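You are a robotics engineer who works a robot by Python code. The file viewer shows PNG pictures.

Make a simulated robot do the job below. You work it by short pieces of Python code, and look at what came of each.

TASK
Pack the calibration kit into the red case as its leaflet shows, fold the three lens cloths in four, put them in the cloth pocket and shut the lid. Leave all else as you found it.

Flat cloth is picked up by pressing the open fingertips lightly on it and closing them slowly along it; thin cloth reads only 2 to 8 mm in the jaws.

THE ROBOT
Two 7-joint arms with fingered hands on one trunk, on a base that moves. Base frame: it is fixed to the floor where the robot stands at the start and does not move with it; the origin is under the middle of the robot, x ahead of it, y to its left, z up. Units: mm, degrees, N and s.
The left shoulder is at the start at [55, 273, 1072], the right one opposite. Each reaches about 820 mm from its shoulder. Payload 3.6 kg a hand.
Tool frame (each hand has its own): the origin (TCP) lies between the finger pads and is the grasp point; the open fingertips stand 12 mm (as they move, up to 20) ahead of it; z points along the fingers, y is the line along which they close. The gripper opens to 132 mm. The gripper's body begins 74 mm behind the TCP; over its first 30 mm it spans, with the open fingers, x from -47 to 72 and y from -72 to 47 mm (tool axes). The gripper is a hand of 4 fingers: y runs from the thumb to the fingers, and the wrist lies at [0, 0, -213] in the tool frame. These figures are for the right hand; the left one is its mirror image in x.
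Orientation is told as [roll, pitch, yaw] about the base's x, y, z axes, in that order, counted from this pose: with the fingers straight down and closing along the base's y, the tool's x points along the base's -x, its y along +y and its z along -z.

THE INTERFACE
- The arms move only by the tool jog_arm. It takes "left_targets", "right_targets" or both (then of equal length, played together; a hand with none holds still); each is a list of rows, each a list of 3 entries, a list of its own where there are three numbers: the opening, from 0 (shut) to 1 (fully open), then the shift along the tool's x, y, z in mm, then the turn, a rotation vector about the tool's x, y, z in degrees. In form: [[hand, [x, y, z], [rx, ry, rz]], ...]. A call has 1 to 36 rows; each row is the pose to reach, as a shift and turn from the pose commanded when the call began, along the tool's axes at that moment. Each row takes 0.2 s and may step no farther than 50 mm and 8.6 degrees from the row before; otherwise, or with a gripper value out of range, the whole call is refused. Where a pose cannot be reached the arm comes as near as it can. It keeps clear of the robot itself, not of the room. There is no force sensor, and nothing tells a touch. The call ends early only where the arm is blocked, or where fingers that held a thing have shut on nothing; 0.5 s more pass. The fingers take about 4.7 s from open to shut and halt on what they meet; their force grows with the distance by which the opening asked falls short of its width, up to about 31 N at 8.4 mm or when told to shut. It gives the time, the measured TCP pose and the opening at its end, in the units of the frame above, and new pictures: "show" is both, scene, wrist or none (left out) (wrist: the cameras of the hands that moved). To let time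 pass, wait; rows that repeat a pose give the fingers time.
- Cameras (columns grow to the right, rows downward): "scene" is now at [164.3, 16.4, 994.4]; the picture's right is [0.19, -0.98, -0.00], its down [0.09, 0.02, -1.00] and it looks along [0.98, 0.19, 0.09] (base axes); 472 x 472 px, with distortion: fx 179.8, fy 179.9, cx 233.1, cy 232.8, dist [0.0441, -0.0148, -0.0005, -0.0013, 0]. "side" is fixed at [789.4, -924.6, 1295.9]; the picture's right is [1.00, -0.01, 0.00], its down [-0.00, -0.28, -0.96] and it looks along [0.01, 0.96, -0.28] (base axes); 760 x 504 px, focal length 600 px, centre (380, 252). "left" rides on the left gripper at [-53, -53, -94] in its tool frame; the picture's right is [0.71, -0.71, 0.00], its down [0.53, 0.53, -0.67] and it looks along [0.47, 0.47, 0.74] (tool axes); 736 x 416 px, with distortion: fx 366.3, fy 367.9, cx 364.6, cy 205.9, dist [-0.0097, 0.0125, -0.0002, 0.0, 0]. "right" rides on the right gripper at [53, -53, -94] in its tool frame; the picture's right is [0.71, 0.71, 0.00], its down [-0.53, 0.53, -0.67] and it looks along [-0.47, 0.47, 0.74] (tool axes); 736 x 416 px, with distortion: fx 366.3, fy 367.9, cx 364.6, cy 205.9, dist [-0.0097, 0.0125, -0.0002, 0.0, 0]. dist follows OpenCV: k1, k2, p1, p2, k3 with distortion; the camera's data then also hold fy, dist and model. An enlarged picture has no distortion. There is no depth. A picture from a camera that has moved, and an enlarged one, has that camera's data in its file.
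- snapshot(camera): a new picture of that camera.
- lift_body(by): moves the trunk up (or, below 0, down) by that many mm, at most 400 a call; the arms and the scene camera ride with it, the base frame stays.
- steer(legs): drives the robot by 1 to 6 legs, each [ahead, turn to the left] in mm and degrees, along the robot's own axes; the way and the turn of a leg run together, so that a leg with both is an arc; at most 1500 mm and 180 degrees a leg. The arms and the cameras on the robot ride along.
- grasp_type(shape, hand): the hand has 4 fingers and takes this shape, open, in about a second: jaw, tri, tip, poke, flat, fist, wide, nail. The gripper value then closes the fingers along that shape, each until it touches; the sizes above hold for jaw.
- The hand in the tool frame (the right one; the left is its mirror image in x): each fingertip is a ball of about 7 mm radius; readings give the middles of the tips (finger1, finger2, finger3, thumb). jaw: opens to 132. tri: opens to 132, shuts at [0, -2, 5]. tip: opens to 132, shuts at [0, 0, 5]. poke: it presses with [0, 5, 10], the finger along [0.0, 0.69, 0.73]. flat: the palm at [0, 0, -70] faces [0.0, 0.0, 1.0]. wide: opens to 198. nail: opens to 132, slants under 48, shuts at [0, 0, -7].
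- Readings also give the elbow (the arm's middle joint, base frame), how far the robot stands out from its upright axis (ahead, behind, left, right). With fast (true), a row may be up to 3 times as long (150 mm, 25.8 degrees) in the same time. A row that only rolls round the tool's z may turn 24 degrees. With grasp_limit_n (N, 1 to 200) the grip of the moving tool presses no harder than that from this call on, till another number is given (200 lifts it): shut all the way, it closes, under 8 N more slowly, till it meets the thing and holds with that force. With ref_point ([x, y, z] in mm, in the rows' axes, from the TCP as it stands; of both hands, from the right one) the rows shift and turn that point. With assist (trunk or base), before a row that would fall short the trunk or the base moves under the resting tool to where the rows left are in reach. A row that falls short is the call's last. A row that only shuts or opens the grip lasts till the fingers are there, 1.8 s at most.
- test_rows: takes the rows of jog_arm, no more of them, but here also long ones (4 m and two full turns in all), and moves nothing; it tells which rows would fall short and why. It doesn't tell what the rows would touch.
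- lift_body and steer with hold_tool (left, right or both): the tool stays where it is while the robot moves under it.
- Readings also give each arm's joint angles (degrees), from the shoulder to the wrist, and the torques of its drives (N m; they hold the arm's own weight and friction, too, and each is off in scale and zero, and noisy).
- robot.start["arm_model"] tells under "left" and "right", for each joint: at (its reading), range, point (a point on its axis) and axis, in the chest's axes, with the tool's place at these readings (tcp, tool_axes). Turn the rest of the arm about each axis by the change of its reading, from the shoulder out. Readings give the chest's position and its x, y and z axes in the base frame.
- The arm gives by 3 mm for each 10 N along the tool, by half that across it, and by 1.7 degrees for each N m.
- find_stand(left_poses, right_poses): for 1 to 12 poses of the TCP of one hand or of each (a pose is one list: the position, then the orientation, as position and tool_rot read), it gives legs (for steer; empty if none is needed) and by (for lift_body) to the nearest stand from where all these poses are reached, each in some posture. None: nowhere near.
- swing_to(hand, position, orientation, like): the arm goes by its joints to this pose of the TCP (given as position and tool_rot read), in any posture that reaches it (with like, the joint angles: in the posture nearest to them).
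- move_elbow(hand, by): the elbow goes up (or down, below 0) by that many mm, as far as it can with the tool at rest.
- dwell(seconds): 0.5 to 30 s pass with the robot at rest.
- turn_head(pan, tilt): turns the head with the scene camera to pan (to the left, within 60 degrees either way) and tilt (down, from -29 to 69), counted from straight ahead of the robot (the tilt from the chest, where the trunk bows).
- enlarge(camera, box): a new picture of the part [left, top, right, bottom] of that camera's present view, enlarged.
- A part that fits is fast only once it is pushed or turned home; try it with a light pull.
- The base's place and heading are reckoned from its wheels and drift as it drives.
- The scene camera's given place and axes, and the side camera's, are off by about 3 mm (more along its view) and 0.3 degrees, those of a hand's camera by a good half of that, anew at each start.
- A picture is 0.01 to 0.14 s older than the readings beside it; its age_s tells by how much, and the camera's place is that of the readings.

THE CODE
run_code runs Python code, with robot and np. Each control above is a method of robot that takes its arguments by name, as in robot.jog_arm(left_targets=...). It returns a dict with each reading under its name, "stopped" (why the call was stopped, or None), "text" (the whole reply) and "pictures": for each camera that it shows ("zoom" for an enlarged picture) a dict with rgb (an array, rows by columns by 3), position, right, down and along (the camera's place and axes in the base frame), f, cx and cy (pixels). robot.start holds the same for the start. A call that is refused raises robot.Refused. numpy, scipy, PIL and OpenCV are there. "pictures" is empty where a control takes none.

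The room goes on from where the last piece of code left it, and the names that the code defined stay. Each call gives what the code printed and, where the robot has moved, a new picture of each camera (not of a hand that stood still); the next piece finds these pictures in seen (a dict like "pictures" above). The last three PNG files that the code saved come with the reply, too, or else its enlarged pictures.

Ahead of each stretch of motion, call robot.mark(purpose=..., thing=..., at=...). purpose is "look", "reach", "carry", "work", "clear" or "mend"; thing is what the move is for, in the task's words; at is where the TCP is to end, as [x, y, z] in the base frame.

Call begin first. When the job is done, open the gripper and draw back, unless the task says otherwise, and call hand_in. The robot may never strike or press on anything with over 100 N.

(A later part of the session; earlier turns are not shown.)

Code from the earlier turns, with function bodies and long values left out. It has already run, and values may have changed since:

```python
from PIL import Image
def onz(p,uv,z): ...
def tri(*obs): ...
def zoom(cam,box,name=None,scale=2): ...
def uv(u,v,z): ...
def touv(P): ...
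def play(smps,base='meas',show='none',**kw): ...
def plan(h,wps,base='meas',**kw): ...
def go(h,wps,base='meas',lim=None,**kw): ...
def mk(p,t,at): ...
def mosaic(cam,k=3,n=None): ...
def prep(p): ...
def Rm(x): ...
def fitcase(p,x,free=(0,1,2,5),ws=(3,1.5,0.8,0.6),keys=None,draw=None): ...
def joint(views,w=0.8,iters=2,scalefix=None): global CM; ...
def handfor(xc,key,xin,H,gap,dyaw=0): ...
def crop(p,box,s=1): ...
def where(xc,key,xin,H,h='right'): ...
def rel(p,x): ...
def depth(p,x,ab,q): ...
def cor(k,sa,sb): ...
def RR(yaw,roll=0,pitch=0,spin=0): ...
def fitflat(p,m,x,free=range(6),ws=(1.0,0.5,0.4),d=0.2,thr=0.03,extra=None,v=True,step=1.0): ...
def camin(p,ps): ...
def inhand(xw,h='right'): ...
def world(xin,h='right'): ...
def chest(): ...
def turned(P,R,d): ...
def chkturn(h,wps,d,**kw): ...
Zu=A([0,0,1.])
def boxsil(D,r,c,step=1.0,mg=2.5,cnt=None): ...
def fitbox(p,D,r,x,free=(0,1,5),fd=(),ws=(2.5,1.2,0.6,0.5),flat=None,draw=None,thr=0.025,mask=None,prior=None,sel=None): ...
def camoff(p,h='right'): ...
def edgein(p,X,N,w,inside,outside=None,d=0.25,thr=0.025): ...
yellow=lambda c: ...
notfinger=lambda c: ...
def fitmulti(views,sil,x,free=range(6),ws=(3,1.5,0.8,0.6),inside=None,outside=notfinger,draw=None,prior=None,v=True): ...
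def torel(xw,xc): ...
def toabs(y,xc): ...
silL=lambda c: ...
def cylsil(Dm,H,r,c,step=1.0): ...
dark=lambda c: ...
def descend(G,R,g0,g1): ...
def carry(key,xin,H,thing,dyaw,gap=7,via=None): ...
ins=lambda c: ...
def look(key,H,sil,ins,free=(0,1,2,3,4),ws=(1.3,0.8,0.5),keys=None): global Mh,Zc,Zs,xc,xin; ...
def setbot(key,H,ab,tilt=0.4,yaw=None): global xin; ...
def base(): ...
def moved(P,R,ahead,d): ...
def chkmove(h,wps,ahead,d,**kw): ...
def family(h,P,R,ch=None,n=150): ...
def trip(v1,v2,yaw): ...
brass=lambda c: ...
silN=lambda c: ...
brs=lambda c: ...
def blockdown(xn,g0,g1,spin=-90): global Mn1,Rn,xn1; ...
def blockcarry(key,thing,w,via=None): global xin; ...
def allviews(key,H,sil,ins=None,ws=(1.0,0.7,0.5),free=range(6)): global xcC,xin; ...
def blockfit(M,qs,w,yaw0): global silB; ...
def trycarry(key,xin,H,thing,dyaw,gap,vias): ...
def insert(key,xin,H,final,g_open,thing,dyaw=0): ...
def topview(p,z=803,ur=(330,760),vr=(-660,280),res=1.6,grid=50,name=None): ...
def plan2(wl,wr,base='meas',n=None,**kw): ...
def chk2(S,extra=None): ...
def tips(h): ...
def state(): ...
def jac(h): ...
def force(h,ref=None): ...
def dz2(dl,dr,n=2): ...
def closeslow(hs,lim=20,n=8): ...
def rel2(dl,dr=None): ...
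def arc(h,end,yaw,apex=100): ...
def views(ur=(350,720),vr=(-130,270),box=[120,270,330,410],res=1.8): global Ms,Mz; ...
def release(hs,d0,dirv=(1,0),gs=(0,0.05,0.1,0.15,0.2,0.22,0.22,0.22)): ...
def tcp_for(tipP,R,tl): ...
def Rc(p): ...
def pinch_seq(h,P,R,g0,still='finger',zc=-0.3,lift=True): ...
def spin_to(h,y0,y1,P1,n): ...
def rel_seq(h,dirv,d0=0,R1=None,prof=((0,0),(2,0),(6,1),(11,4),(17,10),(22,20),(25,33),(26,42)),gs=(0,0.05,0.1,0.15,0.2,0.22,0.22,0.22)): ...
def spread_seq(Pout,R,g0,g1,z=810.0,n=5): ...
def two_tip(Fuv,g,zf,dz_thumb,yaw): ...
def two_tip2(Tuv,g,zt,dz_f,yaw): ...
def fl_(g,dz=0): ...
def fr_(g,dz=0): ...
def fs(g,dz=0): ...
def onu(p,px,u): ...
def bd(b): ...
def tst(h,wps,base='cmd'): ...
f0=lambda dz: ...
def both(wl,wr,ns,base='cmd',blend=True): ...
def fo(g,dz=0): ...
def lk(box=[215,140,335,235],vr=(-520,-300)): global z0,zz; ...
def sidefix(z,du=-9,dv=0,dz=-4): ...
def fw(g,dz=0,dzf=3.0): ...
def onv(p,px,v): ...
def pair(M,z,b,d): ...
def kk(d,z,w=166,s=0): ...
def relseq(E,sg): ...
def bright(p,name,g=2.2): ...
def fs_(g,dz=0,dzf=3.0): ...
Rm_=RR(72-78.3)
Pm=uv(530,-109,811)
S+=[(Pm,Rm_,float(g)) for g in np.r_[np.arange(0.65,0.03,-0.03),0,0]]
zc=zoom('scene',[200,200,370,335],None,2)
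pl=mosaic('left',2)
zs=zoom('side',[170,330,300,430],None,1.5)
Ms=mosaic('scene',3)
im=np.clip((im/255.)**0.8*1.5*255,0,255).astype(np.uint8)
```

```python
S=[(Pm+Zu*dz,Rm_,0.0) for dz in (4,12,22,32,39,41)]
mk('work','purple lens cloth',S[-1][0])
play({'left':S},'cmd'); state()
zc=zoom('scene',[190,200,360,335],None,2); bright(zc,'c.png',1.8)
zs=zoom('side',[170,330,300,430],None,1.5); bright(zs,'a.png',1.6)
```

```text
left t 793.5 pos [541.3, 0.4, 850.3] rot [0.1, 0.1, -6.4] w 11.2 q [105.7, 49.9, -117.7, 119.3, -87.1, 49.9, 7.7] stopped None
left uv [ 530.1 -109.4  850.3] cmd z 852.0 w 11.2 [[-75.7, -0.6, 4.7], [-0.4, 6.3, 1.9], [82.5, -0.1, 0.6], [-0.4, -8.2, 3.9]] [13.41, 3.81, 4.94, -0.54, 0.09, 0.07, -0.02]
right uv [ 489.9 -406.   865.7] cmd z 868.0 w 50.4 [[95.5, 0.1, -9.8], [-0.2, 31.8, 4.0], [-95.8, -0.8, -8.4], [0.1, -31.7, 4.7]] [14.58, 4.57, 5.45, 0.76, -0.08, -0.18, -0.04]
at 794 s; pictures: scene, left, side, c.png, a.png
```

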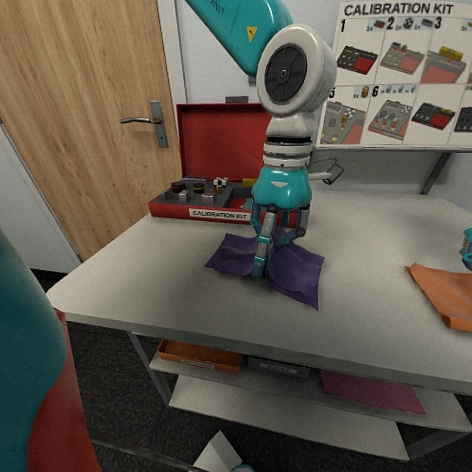

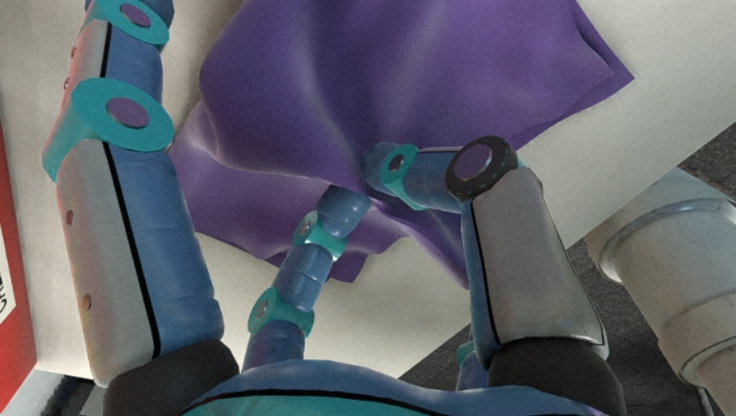

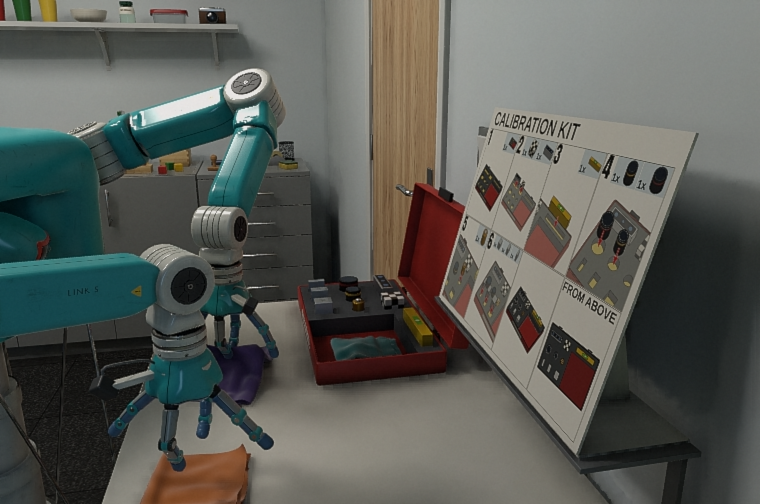

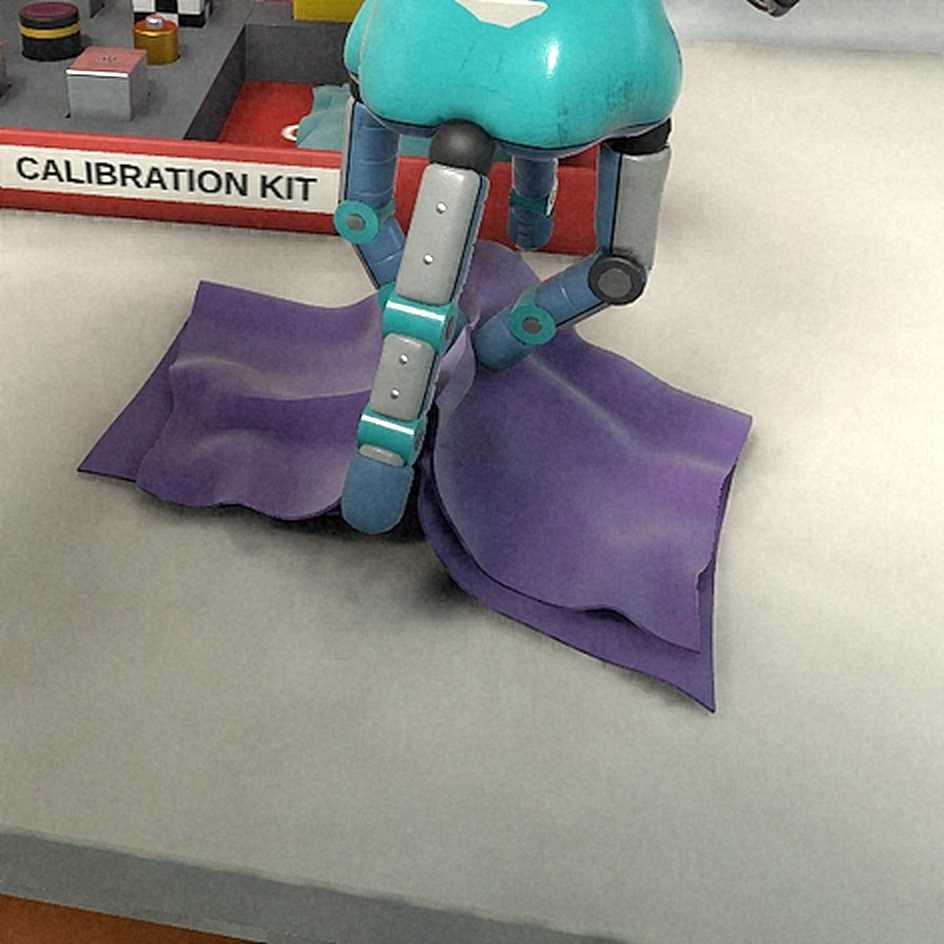

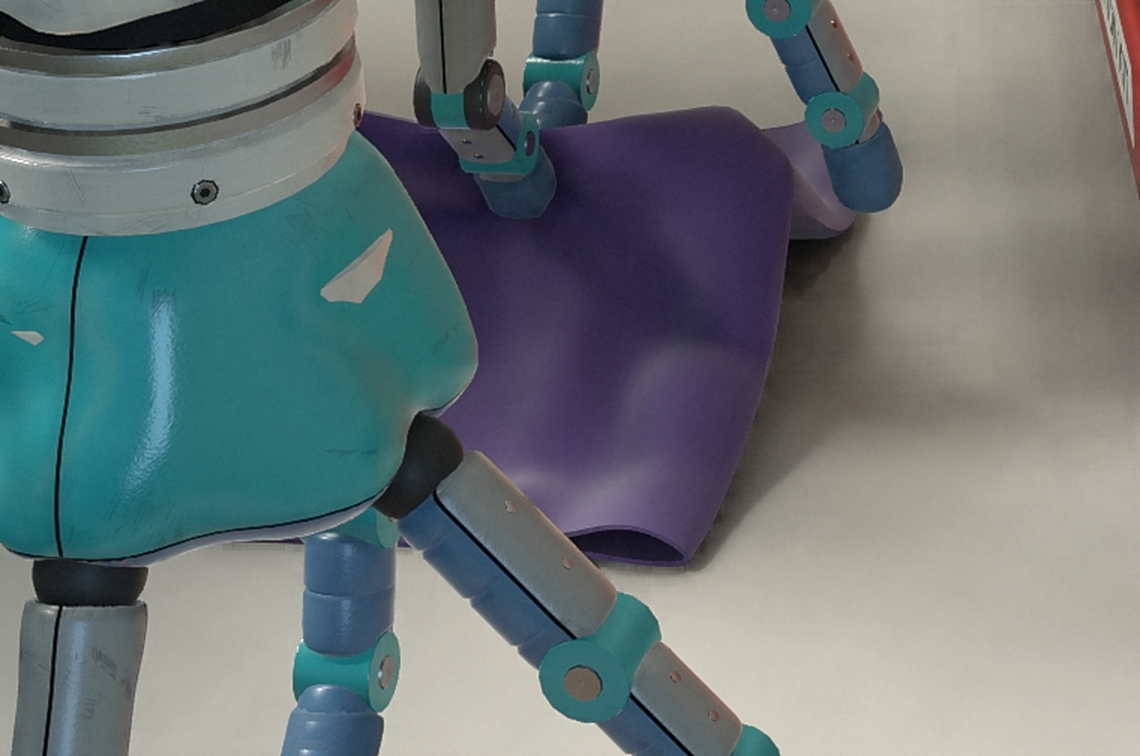

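```python
wps=[(uv(530,-107,900),Rm_,None),(uv(532,-108,950),RR(2),None),(uv(545,-110,975),RR(8),None)]
mk('work','purple lens cloth',wps[-1][0])
go('left',wps,'cmd',v=14,blend=30); state()
zc=zoom('scene',[190,110,370,310],None,2); bright(zc,'c.png',1.8)
zs=zoom('side',[170,250,320,420],None,1.5); bright(zs,'a.png',1.6)
```

```text
left t 796.7 pos [556.3, 2.4, 973.9] rot [-0.1, 0.3, 7.8] w 11.2 q [118.9, 59.6, -112.2, 119.0, -67.7, 61.6, 8.3] stopped None
left uv [ 545.2 -110.5  973.9] cmd z 975.0 w 11.2 [[-75.7, -0.6, 4.7], [-0.4, 6.3, 1.9], [82.5, -0.1, 0.6], [-0.4, -8.2, 3.9]] [11.56, 2.39, 4.57, -2.15, 0.01, -0.07, 0.08]
right uv [ 489.9 -406.   865.8] cmd z 868.0 w 50.4 [[95.5, 0.1, -9.8], [-0.2, 31.8, 4.0], [-95.8, -0.8, -8.4], [0.1, -31.7, 4.7]] [14.61, 4.97, 5.71, 1.03, -0.09, -0.21, -0.07]
at 797 s; pictures: scene, left, side, c.png, a.png
```

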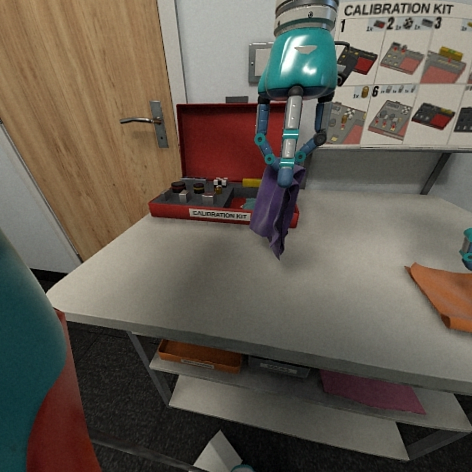

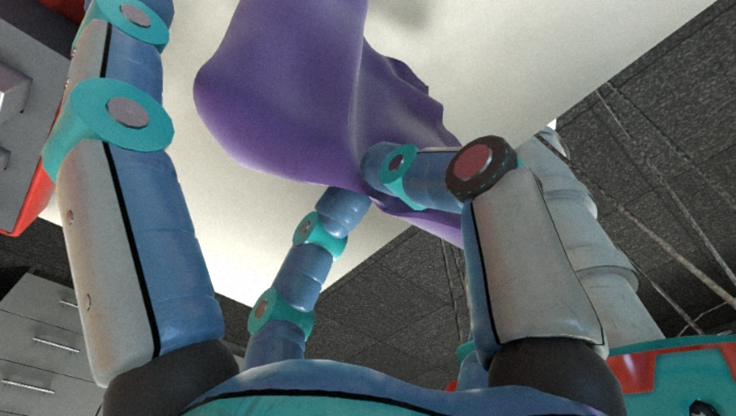

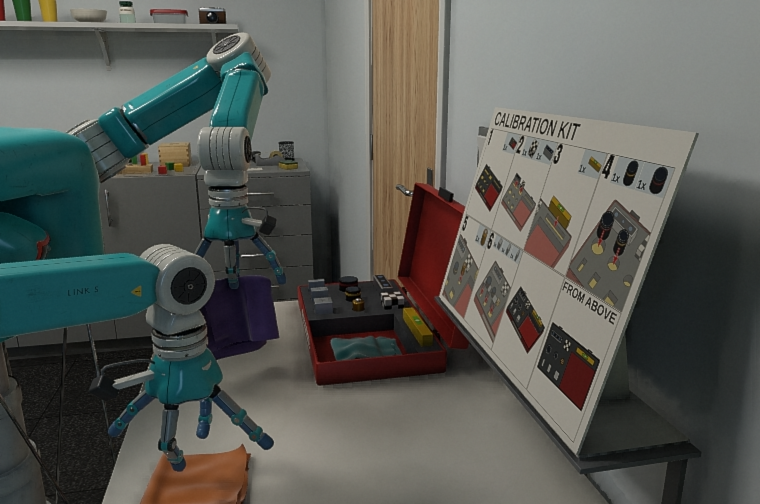

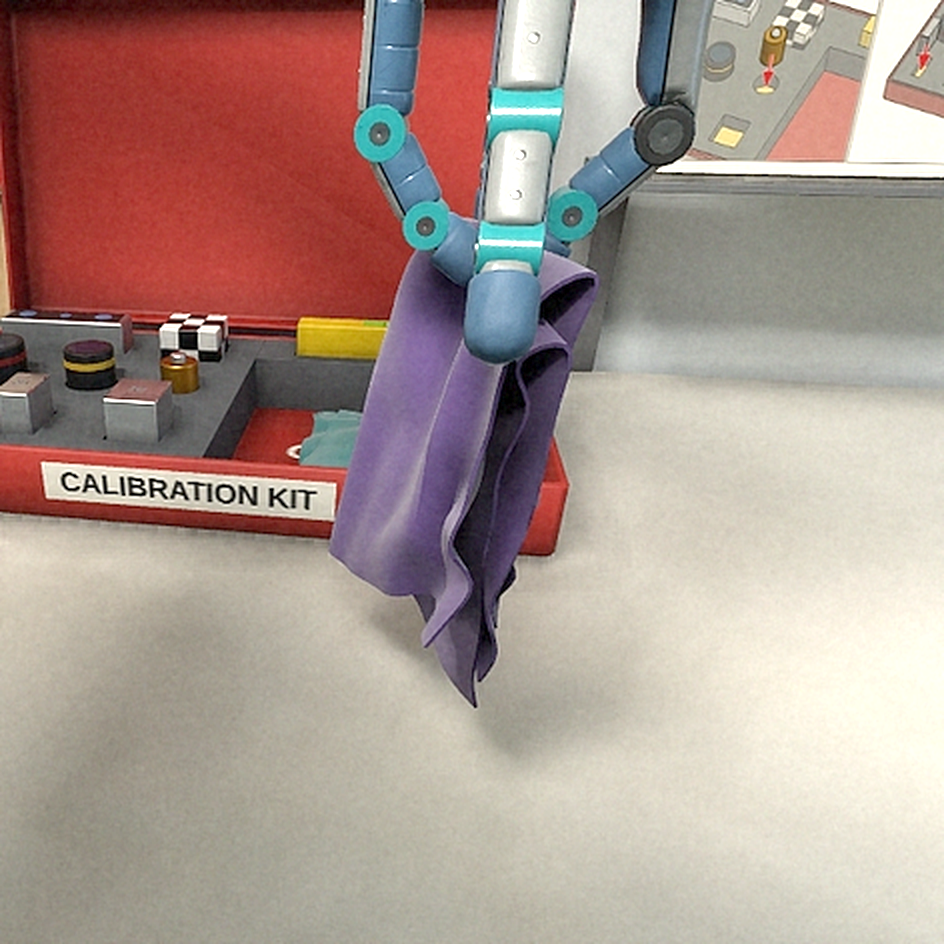

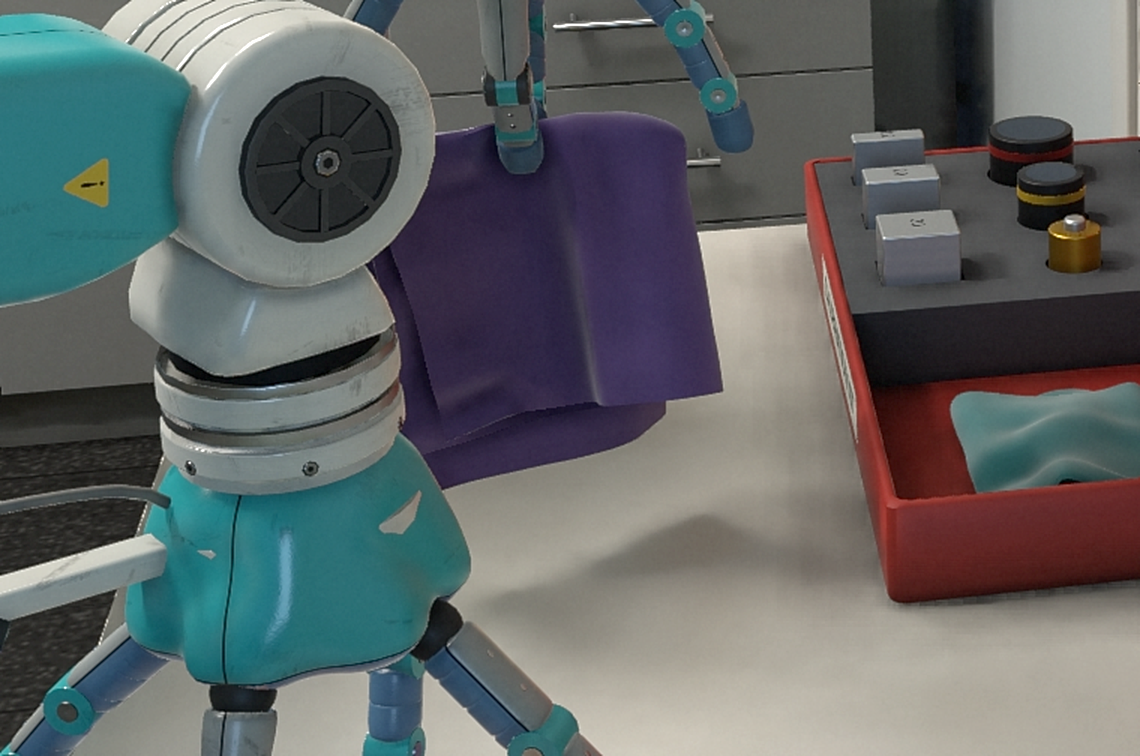

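```python
X,e_=tri((zc,(330,552)),(zs,(665,408))); print('far-left',touv(X).round(1),np.round(e_,1))
print('near',touv(onz(zc,(476,707),843)).round(1), touv(onz(zc,(476,707),850)).round(1))
print('far-right',onv(zs,(722,390),-125).round(1),onv(zs,(445,487),-105).round(1))
wps=[(uv(620,-125,994),RR(5),None),(uv(720,-143,990),RR(3),None),(uv(750,-148,980),RR(3),None)]
print(tst('left',wps))
mk('carry','purple lens cloth',wps[-1][0])
go('left',wps,'cmd',v=18,blend=50); state()
zc=zoom('scene',[200,90,350,240],None,2); bright(zc,'c.png',1.8)
zs=zoom('side',[280,230,470,400],None,1.5); bright(zs,'a.png',1.6)
```

```text
far-left [591.6 -66.4 843.9] [3.8 3.8]
near [ 493.3 -123.3  843. ] [ 484.8 -121.9  850. ]
far-right [ 614.3 -125.   879.2] [ 509.5 -105.   840.3]
(11, 'every row is in reach')
left t 800.6 pos [764.6, 6.9, 978.4] rot [-0.1, -0.1, 3.0] w 11.2 q [104.8, 48.7, -107.4, 66.0, -60.8, 75.8, -35.6] stopped None
left uv [ 750.1 -148.3  978.4] cmd z 980.0 w 11.2 [[-75.7, -0.6, 4.7], [-0.4, 6.3, 1.9], [82.5, -0.1, 0.6], [-0.4, -8.2, 3.9]] [16.86, 4.34, 4.48, -2.42, 0.0, -0.04, 0.02]
right uv [ 489.9 -406.1  865.8] cmd z 868.0 w 50.4 [[95.5, 0.1, -9.8], [-0.2, 31.8, 4.0], [-95.8, -0.8, -8.4], [0.1, -31.7, 4.7]] [14.64, 4.48, 5.45, 0.49, -0.11, -0.19, -0.09]
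at 801 s; pictures: scene, left, side, c.png, a.png
```

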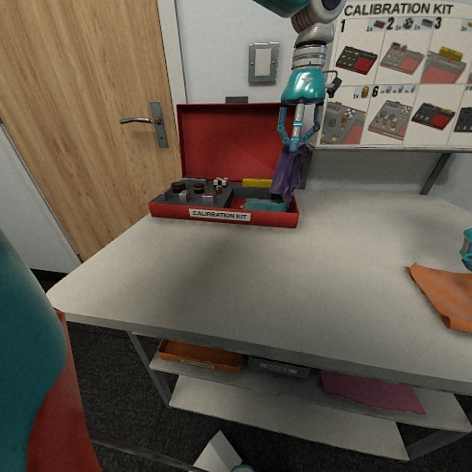

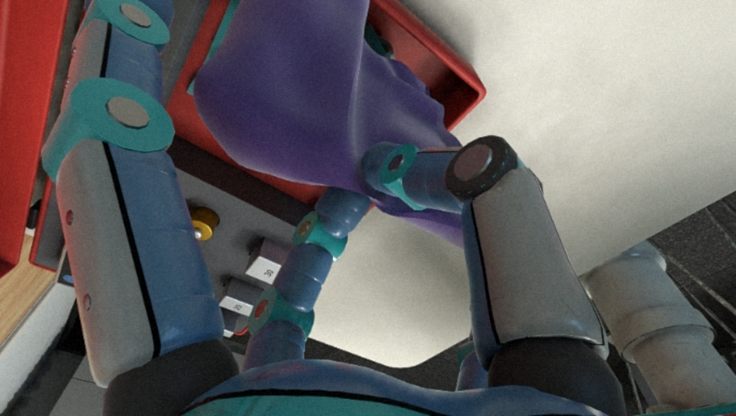

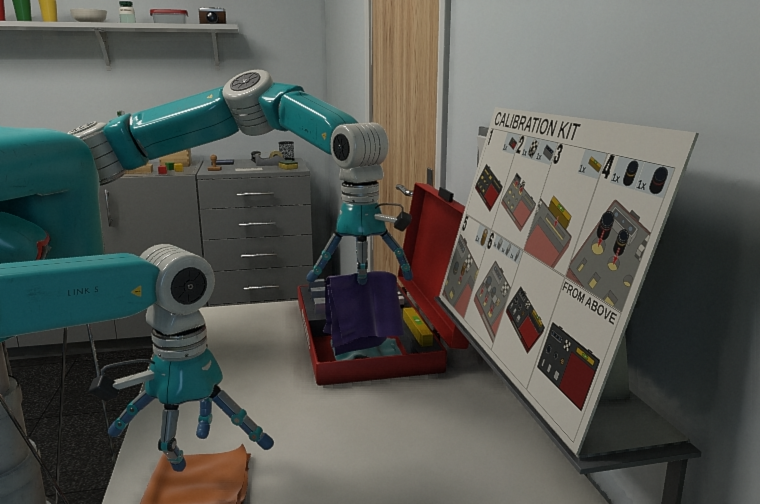

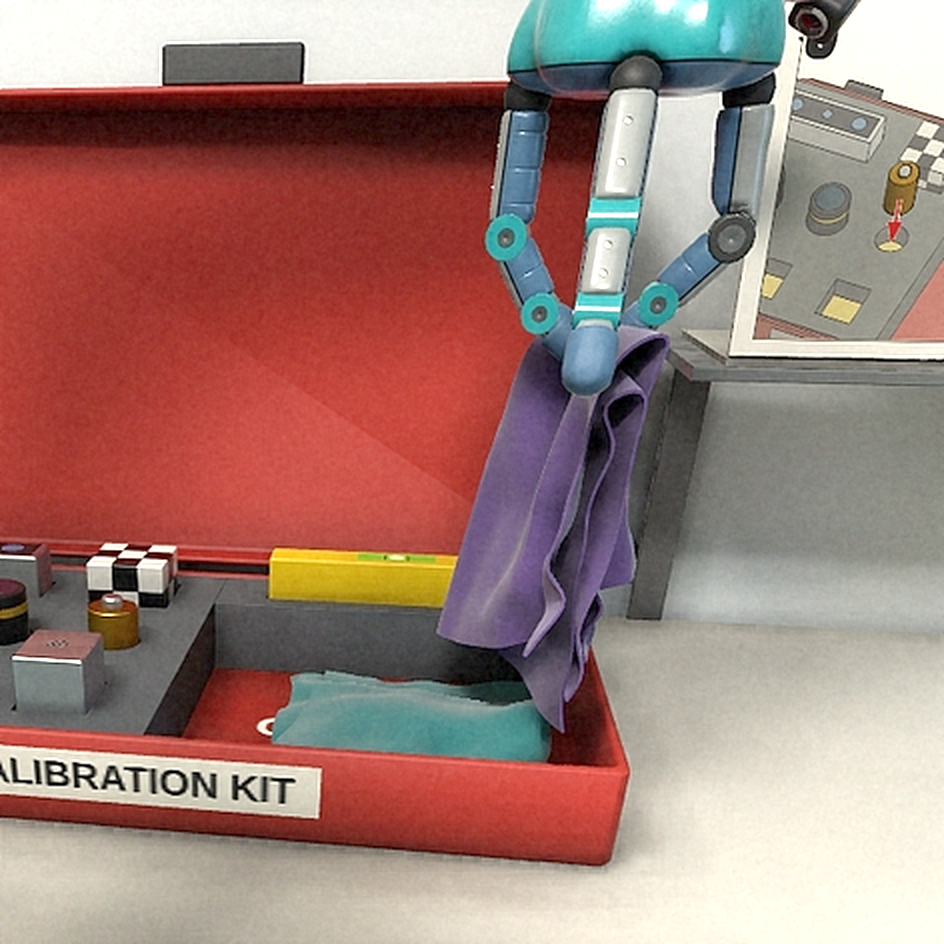

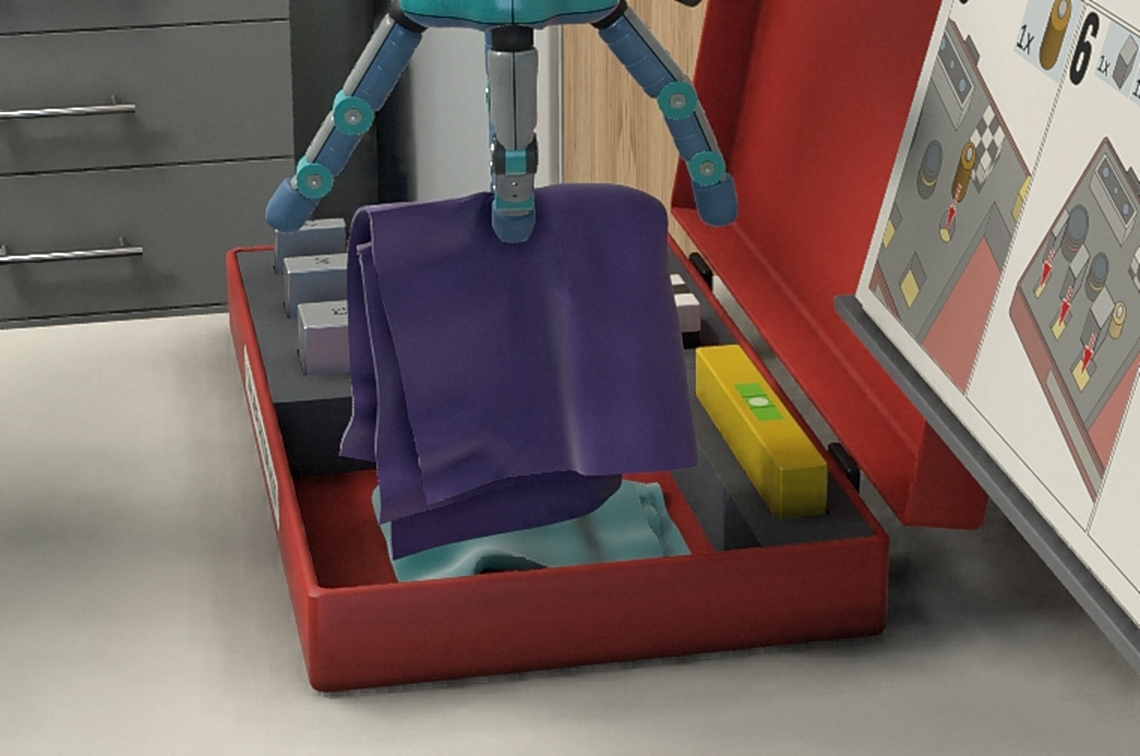

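```python
for nm,a,b in [('L-inner near',(562,731),(394,558)),('L-outer near',(527,657),(342,456)),('R-inner near',(568,700),(382,522)),('R far',(632,583),(695,465)),('L far',(440,635),(620,478)),('ridge near',(666,340),(362,212)),('rim NR',(627,770),(315,590))]:
    X,e_=tri((zc,a),(zs,b)); print(nm,touv(X).round(1),np.round(e_,1))
```

```text
L-inner near [ 702.8 -155.2  847.4] [4.3 4.3]
L-outer near [ 686.8 -135.8  882.3] [4. 4.]
R-inner near [ 698.6 -154.8  862.2] [4.5 4.5]
R far [ 809.2 -189.6  883. ] [11.2 11.2]
L far [ 800.8 -108.7  850.2] [4.4 4.4]
ridge near [ 693.9 -165.2  988.4] [4.2 4.2]
rim NR [ 670.6 -175.3  847.4] [4.4 4.4]
at 801 s; pictures: none, as the robot has not moved
```

```python
yz=-6
wps=[(uv(750,-154,962),RR(yz,-1),None),(uv(750,-128,940),RR(yz,-5),None),(uv(749,-90,906),RR(yz,-11),None),(uv(748,-58,878),RR(yz,-17),None),(uv(747,-33,860),RR(yz,-20),None)]
print(tst('left',wps))
mk('carry','purple lens cloth',wps[-1][0])
go('left',wps,'cmd',v=14,blend=20); state()
zs=zoom('side',[280,260,460,400],None,1.5); bright(zs,'a.png',1.6)
zc=zoom('scene',[190,140,320,245],None,2); bright(zc,'b.png',1.7)
pl=mosaic('left',2)
im=topview(pl,z=832,ur=(650,890),vr=(-210,40),res=3.2,grid=20,name='c.png')
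```

```text
(10, 'every row is in reach')
left t 804.5 pos [737.7, 119.2, 859.1] rot [-20.0, 0.2, -6.0] w 10.9 q [84.0, 72.1, -102.5, 84.1, -56.3, 51.6, -61.6] stopped None
left uv [746.5 -32.9 859.1] cmd z 860.0 w 10.9 [[-75.7, -0.6, 4.7], [-0.4, 6.3, 1.9], [82.5, -0.1, 0.6], [-0.4, -8.2, 3.9]] [12.89, 4.26, 5.64, -1.66, 0.15, -0.19, 0.0]
right uv [ 489.9 -405.8  865.8] cmd z 868.0 w 50.4 [[95.5, 0.1, -9.8], [-0.2, 31.8, 4.0], [-95.8, -0.8, -8.4], [0.1, -31.7, 4.7]] [14.65, 4.9, 5.49, 0.91, -0.11, -0.18, -0.06]
at 805 s; pictures: scene, left, side, a.png, b.png, c.png
```

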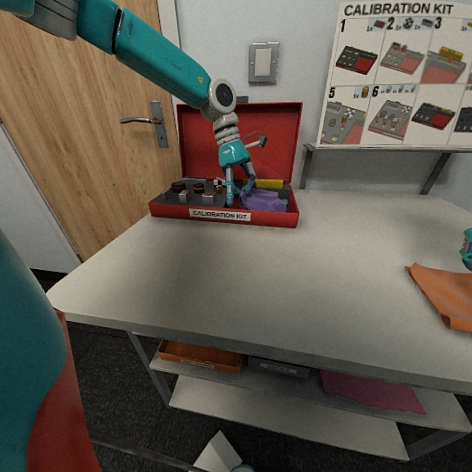

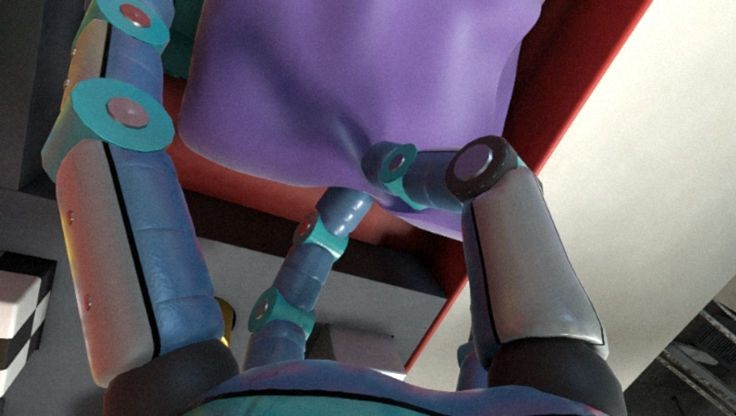

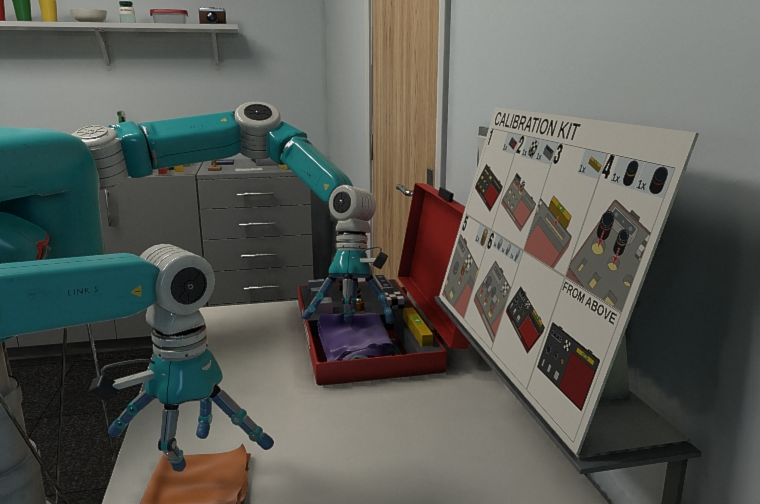

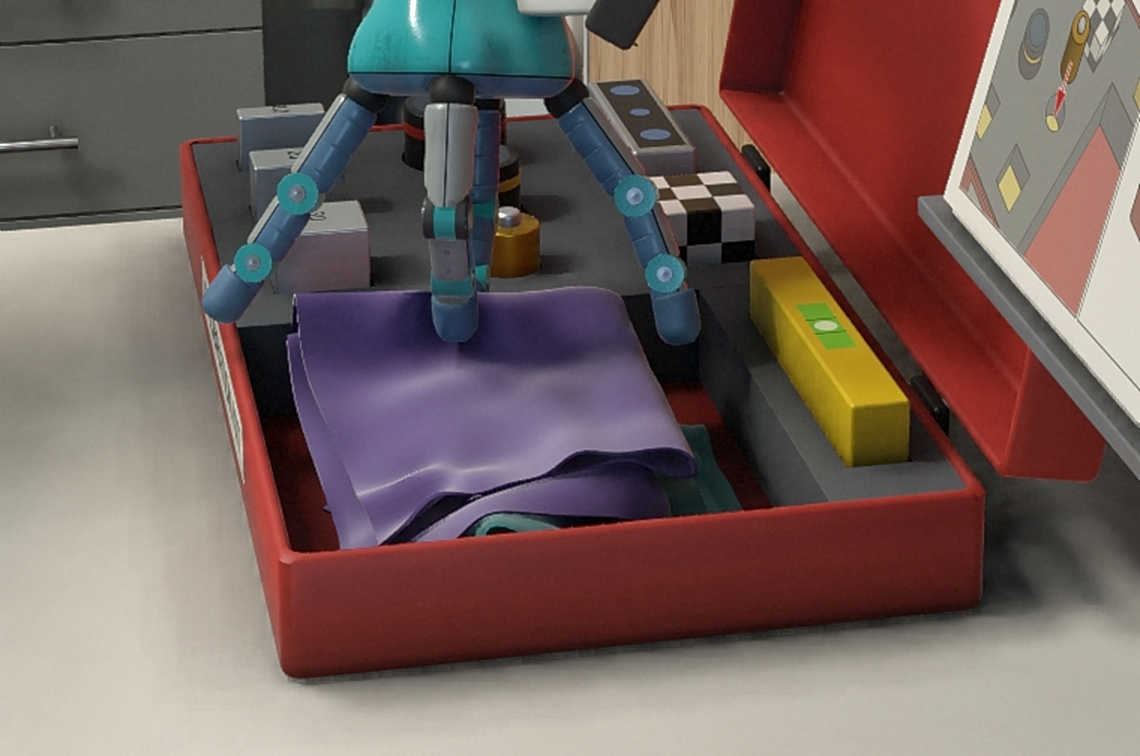

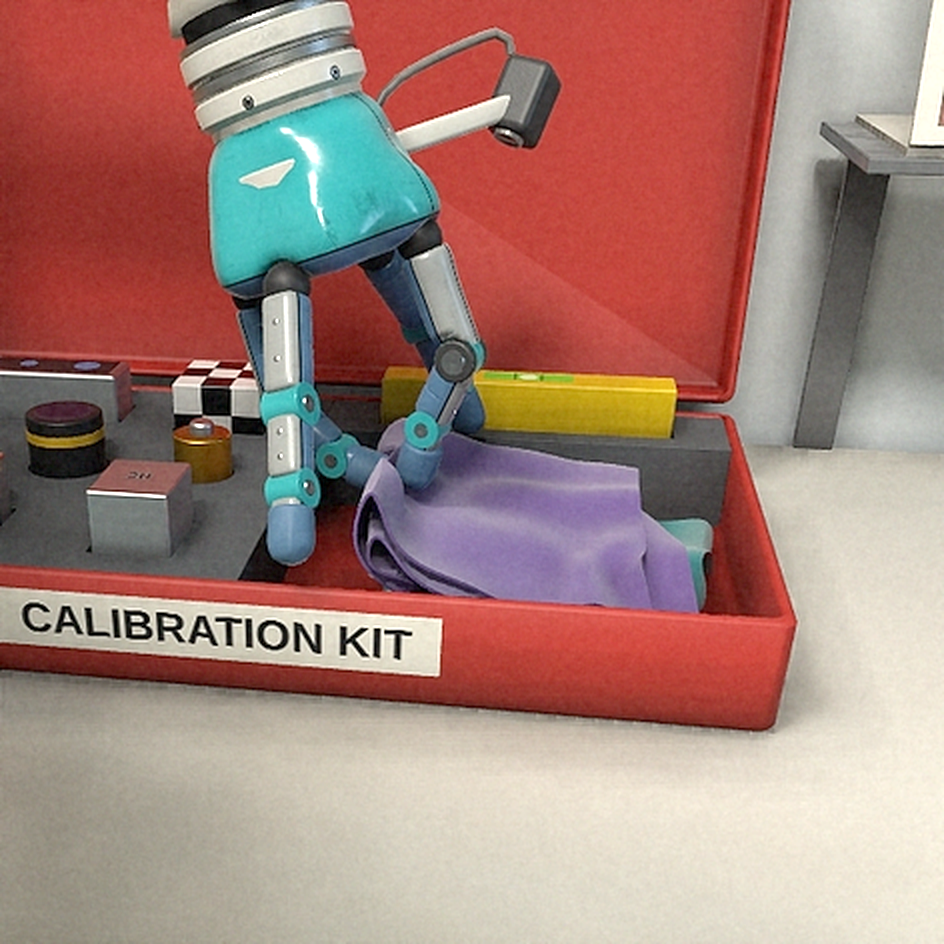

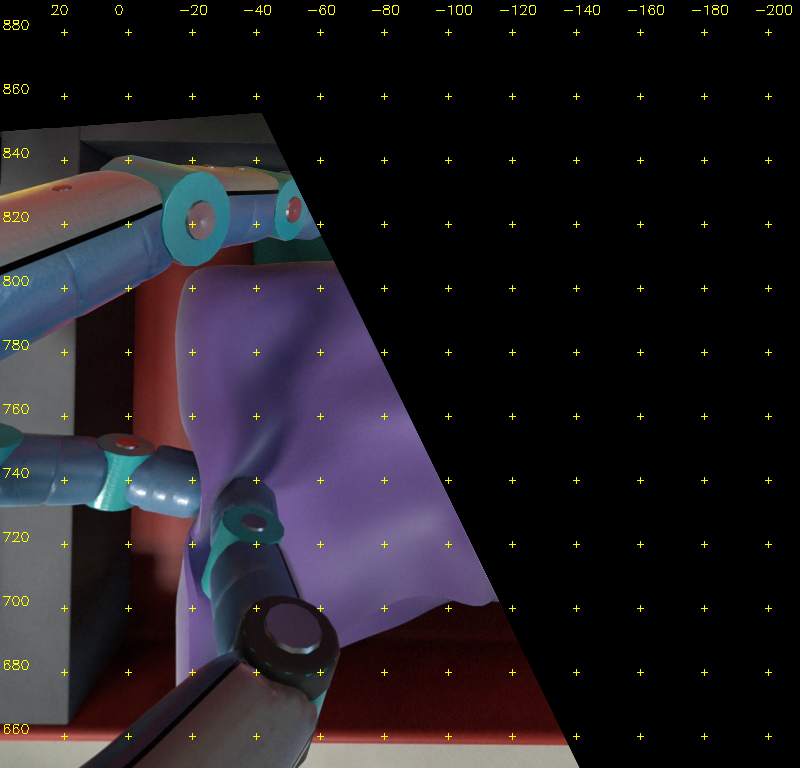

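```python
for nm,a,b in [('knob',(203,422),(510,210)),('finger joint2',(335,459),(482,270))]:
    X,e_=tri((zc,a),(zs,b)); print(nm,touv(X).round(1),np.round(e_,1))
Rr=RR(yz,-20)
S=[(uv(747,-32,860),Rr,0.05),(uv(747,-30,861),Rr,0.10),(uv(747,-27,863),Rr,0.15),(uv(747,-23,866),RR(yz,-18),0.2),(uv(747,-19,871),RR(yz,-16),0.22),(uv(747,-16,880),RR(yz,-13),0.22),(uv(746,-15,893),RR(yz,-9),0.22),(uv(742,-20,908),RR(yz,-5),0.22),(uv(735,-30,918),RR(yz,-2),0.22)]
mk('clear','purple lens cloth',S[-1][0])
play({'left':S},'cmd'); state()
zs=zoom('side',[290,280,450,400],None,1.5); bright(zs,'a.png',1.6)
zc=zoom('scene',[210,160,315,240],None,2); bright(zc,'b.png',1.7)
pl=mosaic('left',2)
im=topview(pl,z=832,ur=(650,890),vr=(-210,40),res=3.2,grid=20,name='c.png')
```

```text
knob [779.1  42.8 868.6] [5. 5.]
finger joint2 [758.1 -13.4 865.8] [7.5 7.5]
left t 806.9 pos [726.2, 119.6, 917.3] rot [-2.1, 0.0, -5.9] w 28.6 q [99.5, 69.3, -110.1, 90.2, -68.8, 64.5, -43.1] stopped None
left uv [735.4 -30.1 917.3] cmd z 918.0 w 28.6 [[-96.2, -0.4, -8.9], [-0.3, 21.0, 5.4], [94.7, -0.6, -7.7], [0.5, -20.9, 4.8]] [12.96, 2.35, 5.56, -2.08, 0.1, 0.01, 0.0]
right uv [ 489.9 -405.8  865.7] cmd z 868.0 w 50.4 [[95.5, 0.1, -9.8], [-0.2, 31.8, 4.0], [-95.8, -0.8, -8.4], [0.1, -31.7, 4.7]] [14.37, 4.64, 5.39, 1.17, -0.1, -0.21, -0.08]
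at 807 s; pictures: scene, left, side, a.png, b.png, c.png
```

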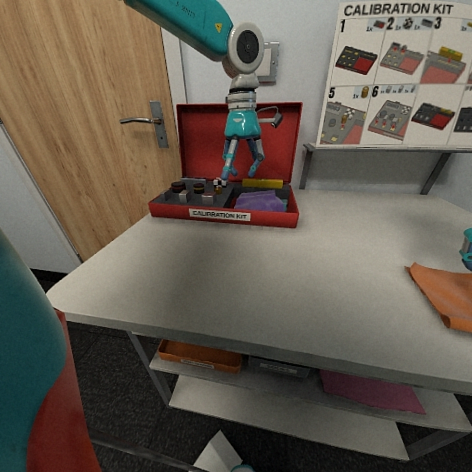

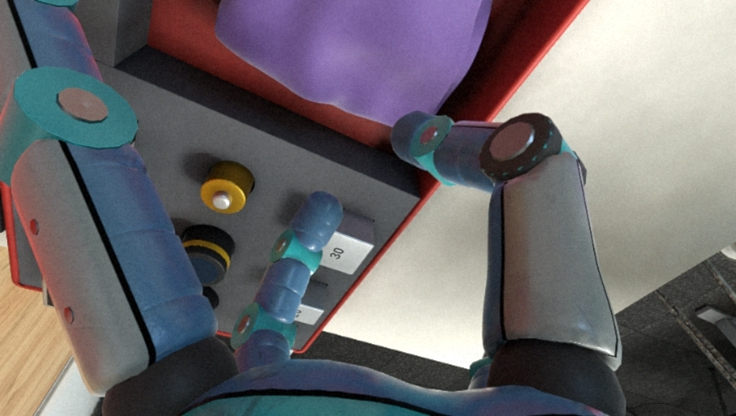

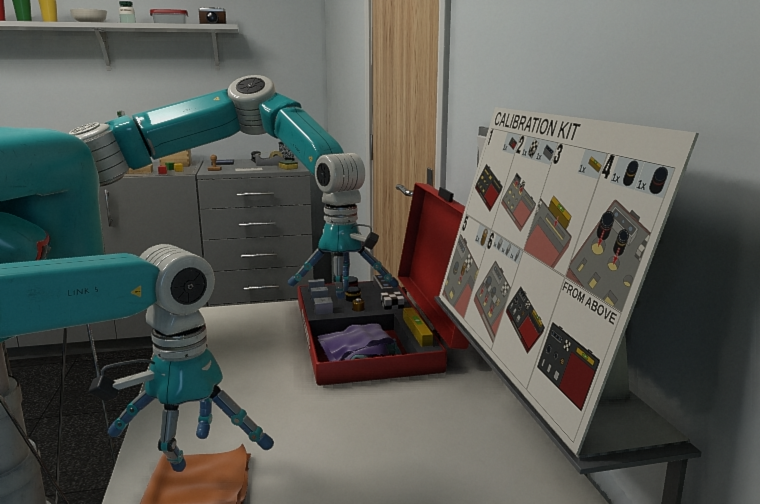

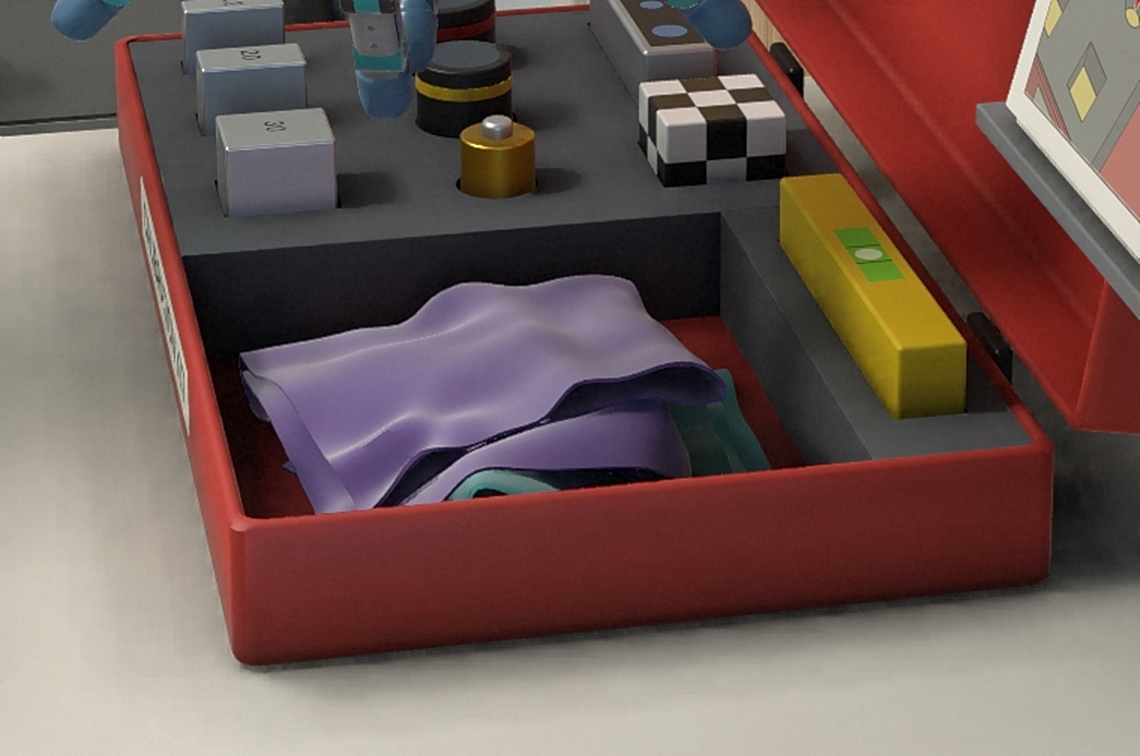

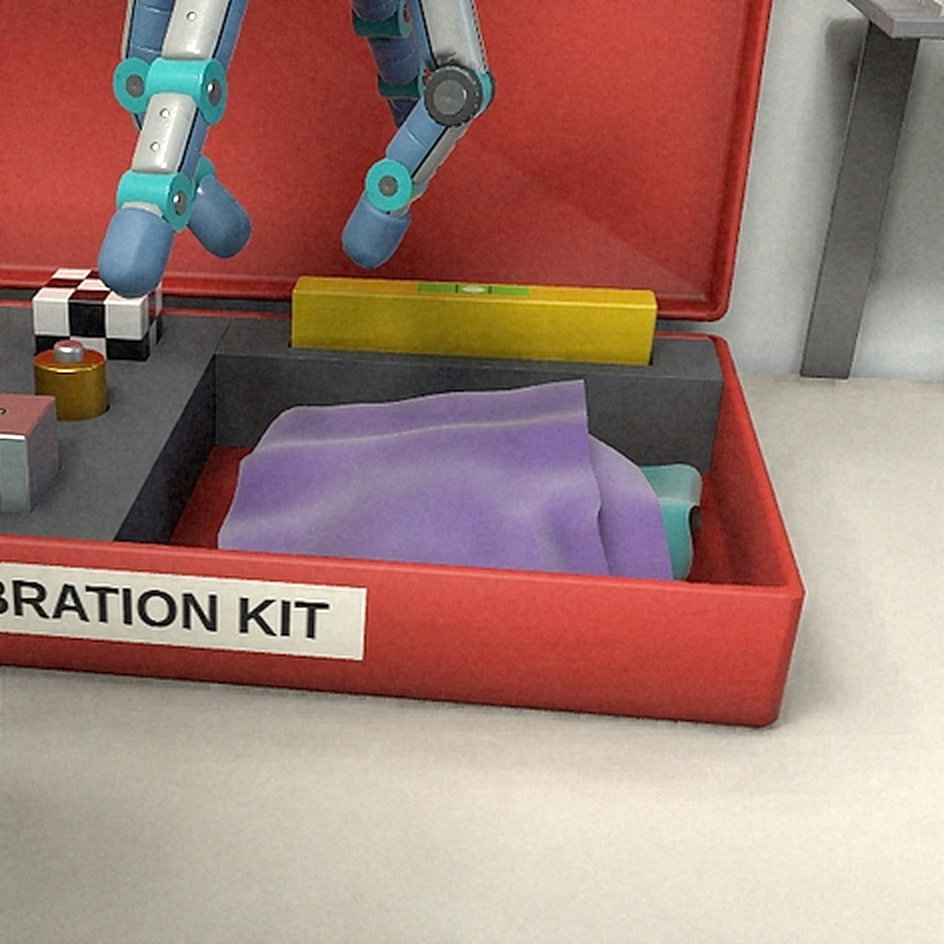

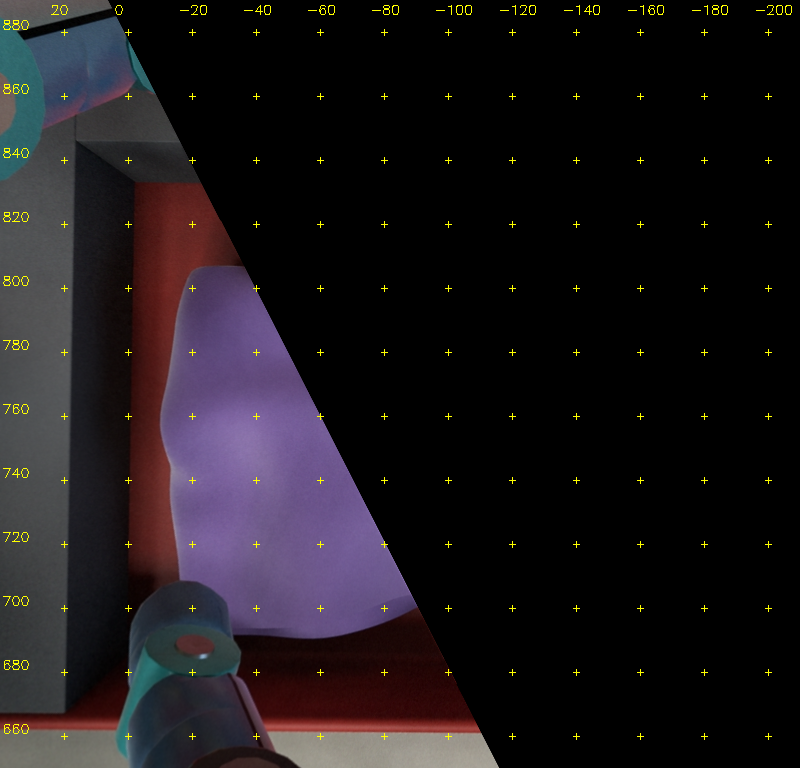

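```python
pr=mosaic('right',2); zs2=zoom('side',[120,420,290,504],None,1.6); bright(zs2,'b.png',1.4)
a=topview(pr,z=808,ur=(400,600),vr=(-510,-300),res=3,grid=20); b=topview(sidefix(zs2),z=808,ur=(400,600),vr=(-510,-300),res=3,grid=20)
Image.fromarray(np.hstack([a,b])).save('a.png')
zz=zoom('side',[335,325,410,375],None,1.5); bright(zz,'c.png',2.0)
```

```text
at 807 s; pictures: b.png, a.png, c.png
```

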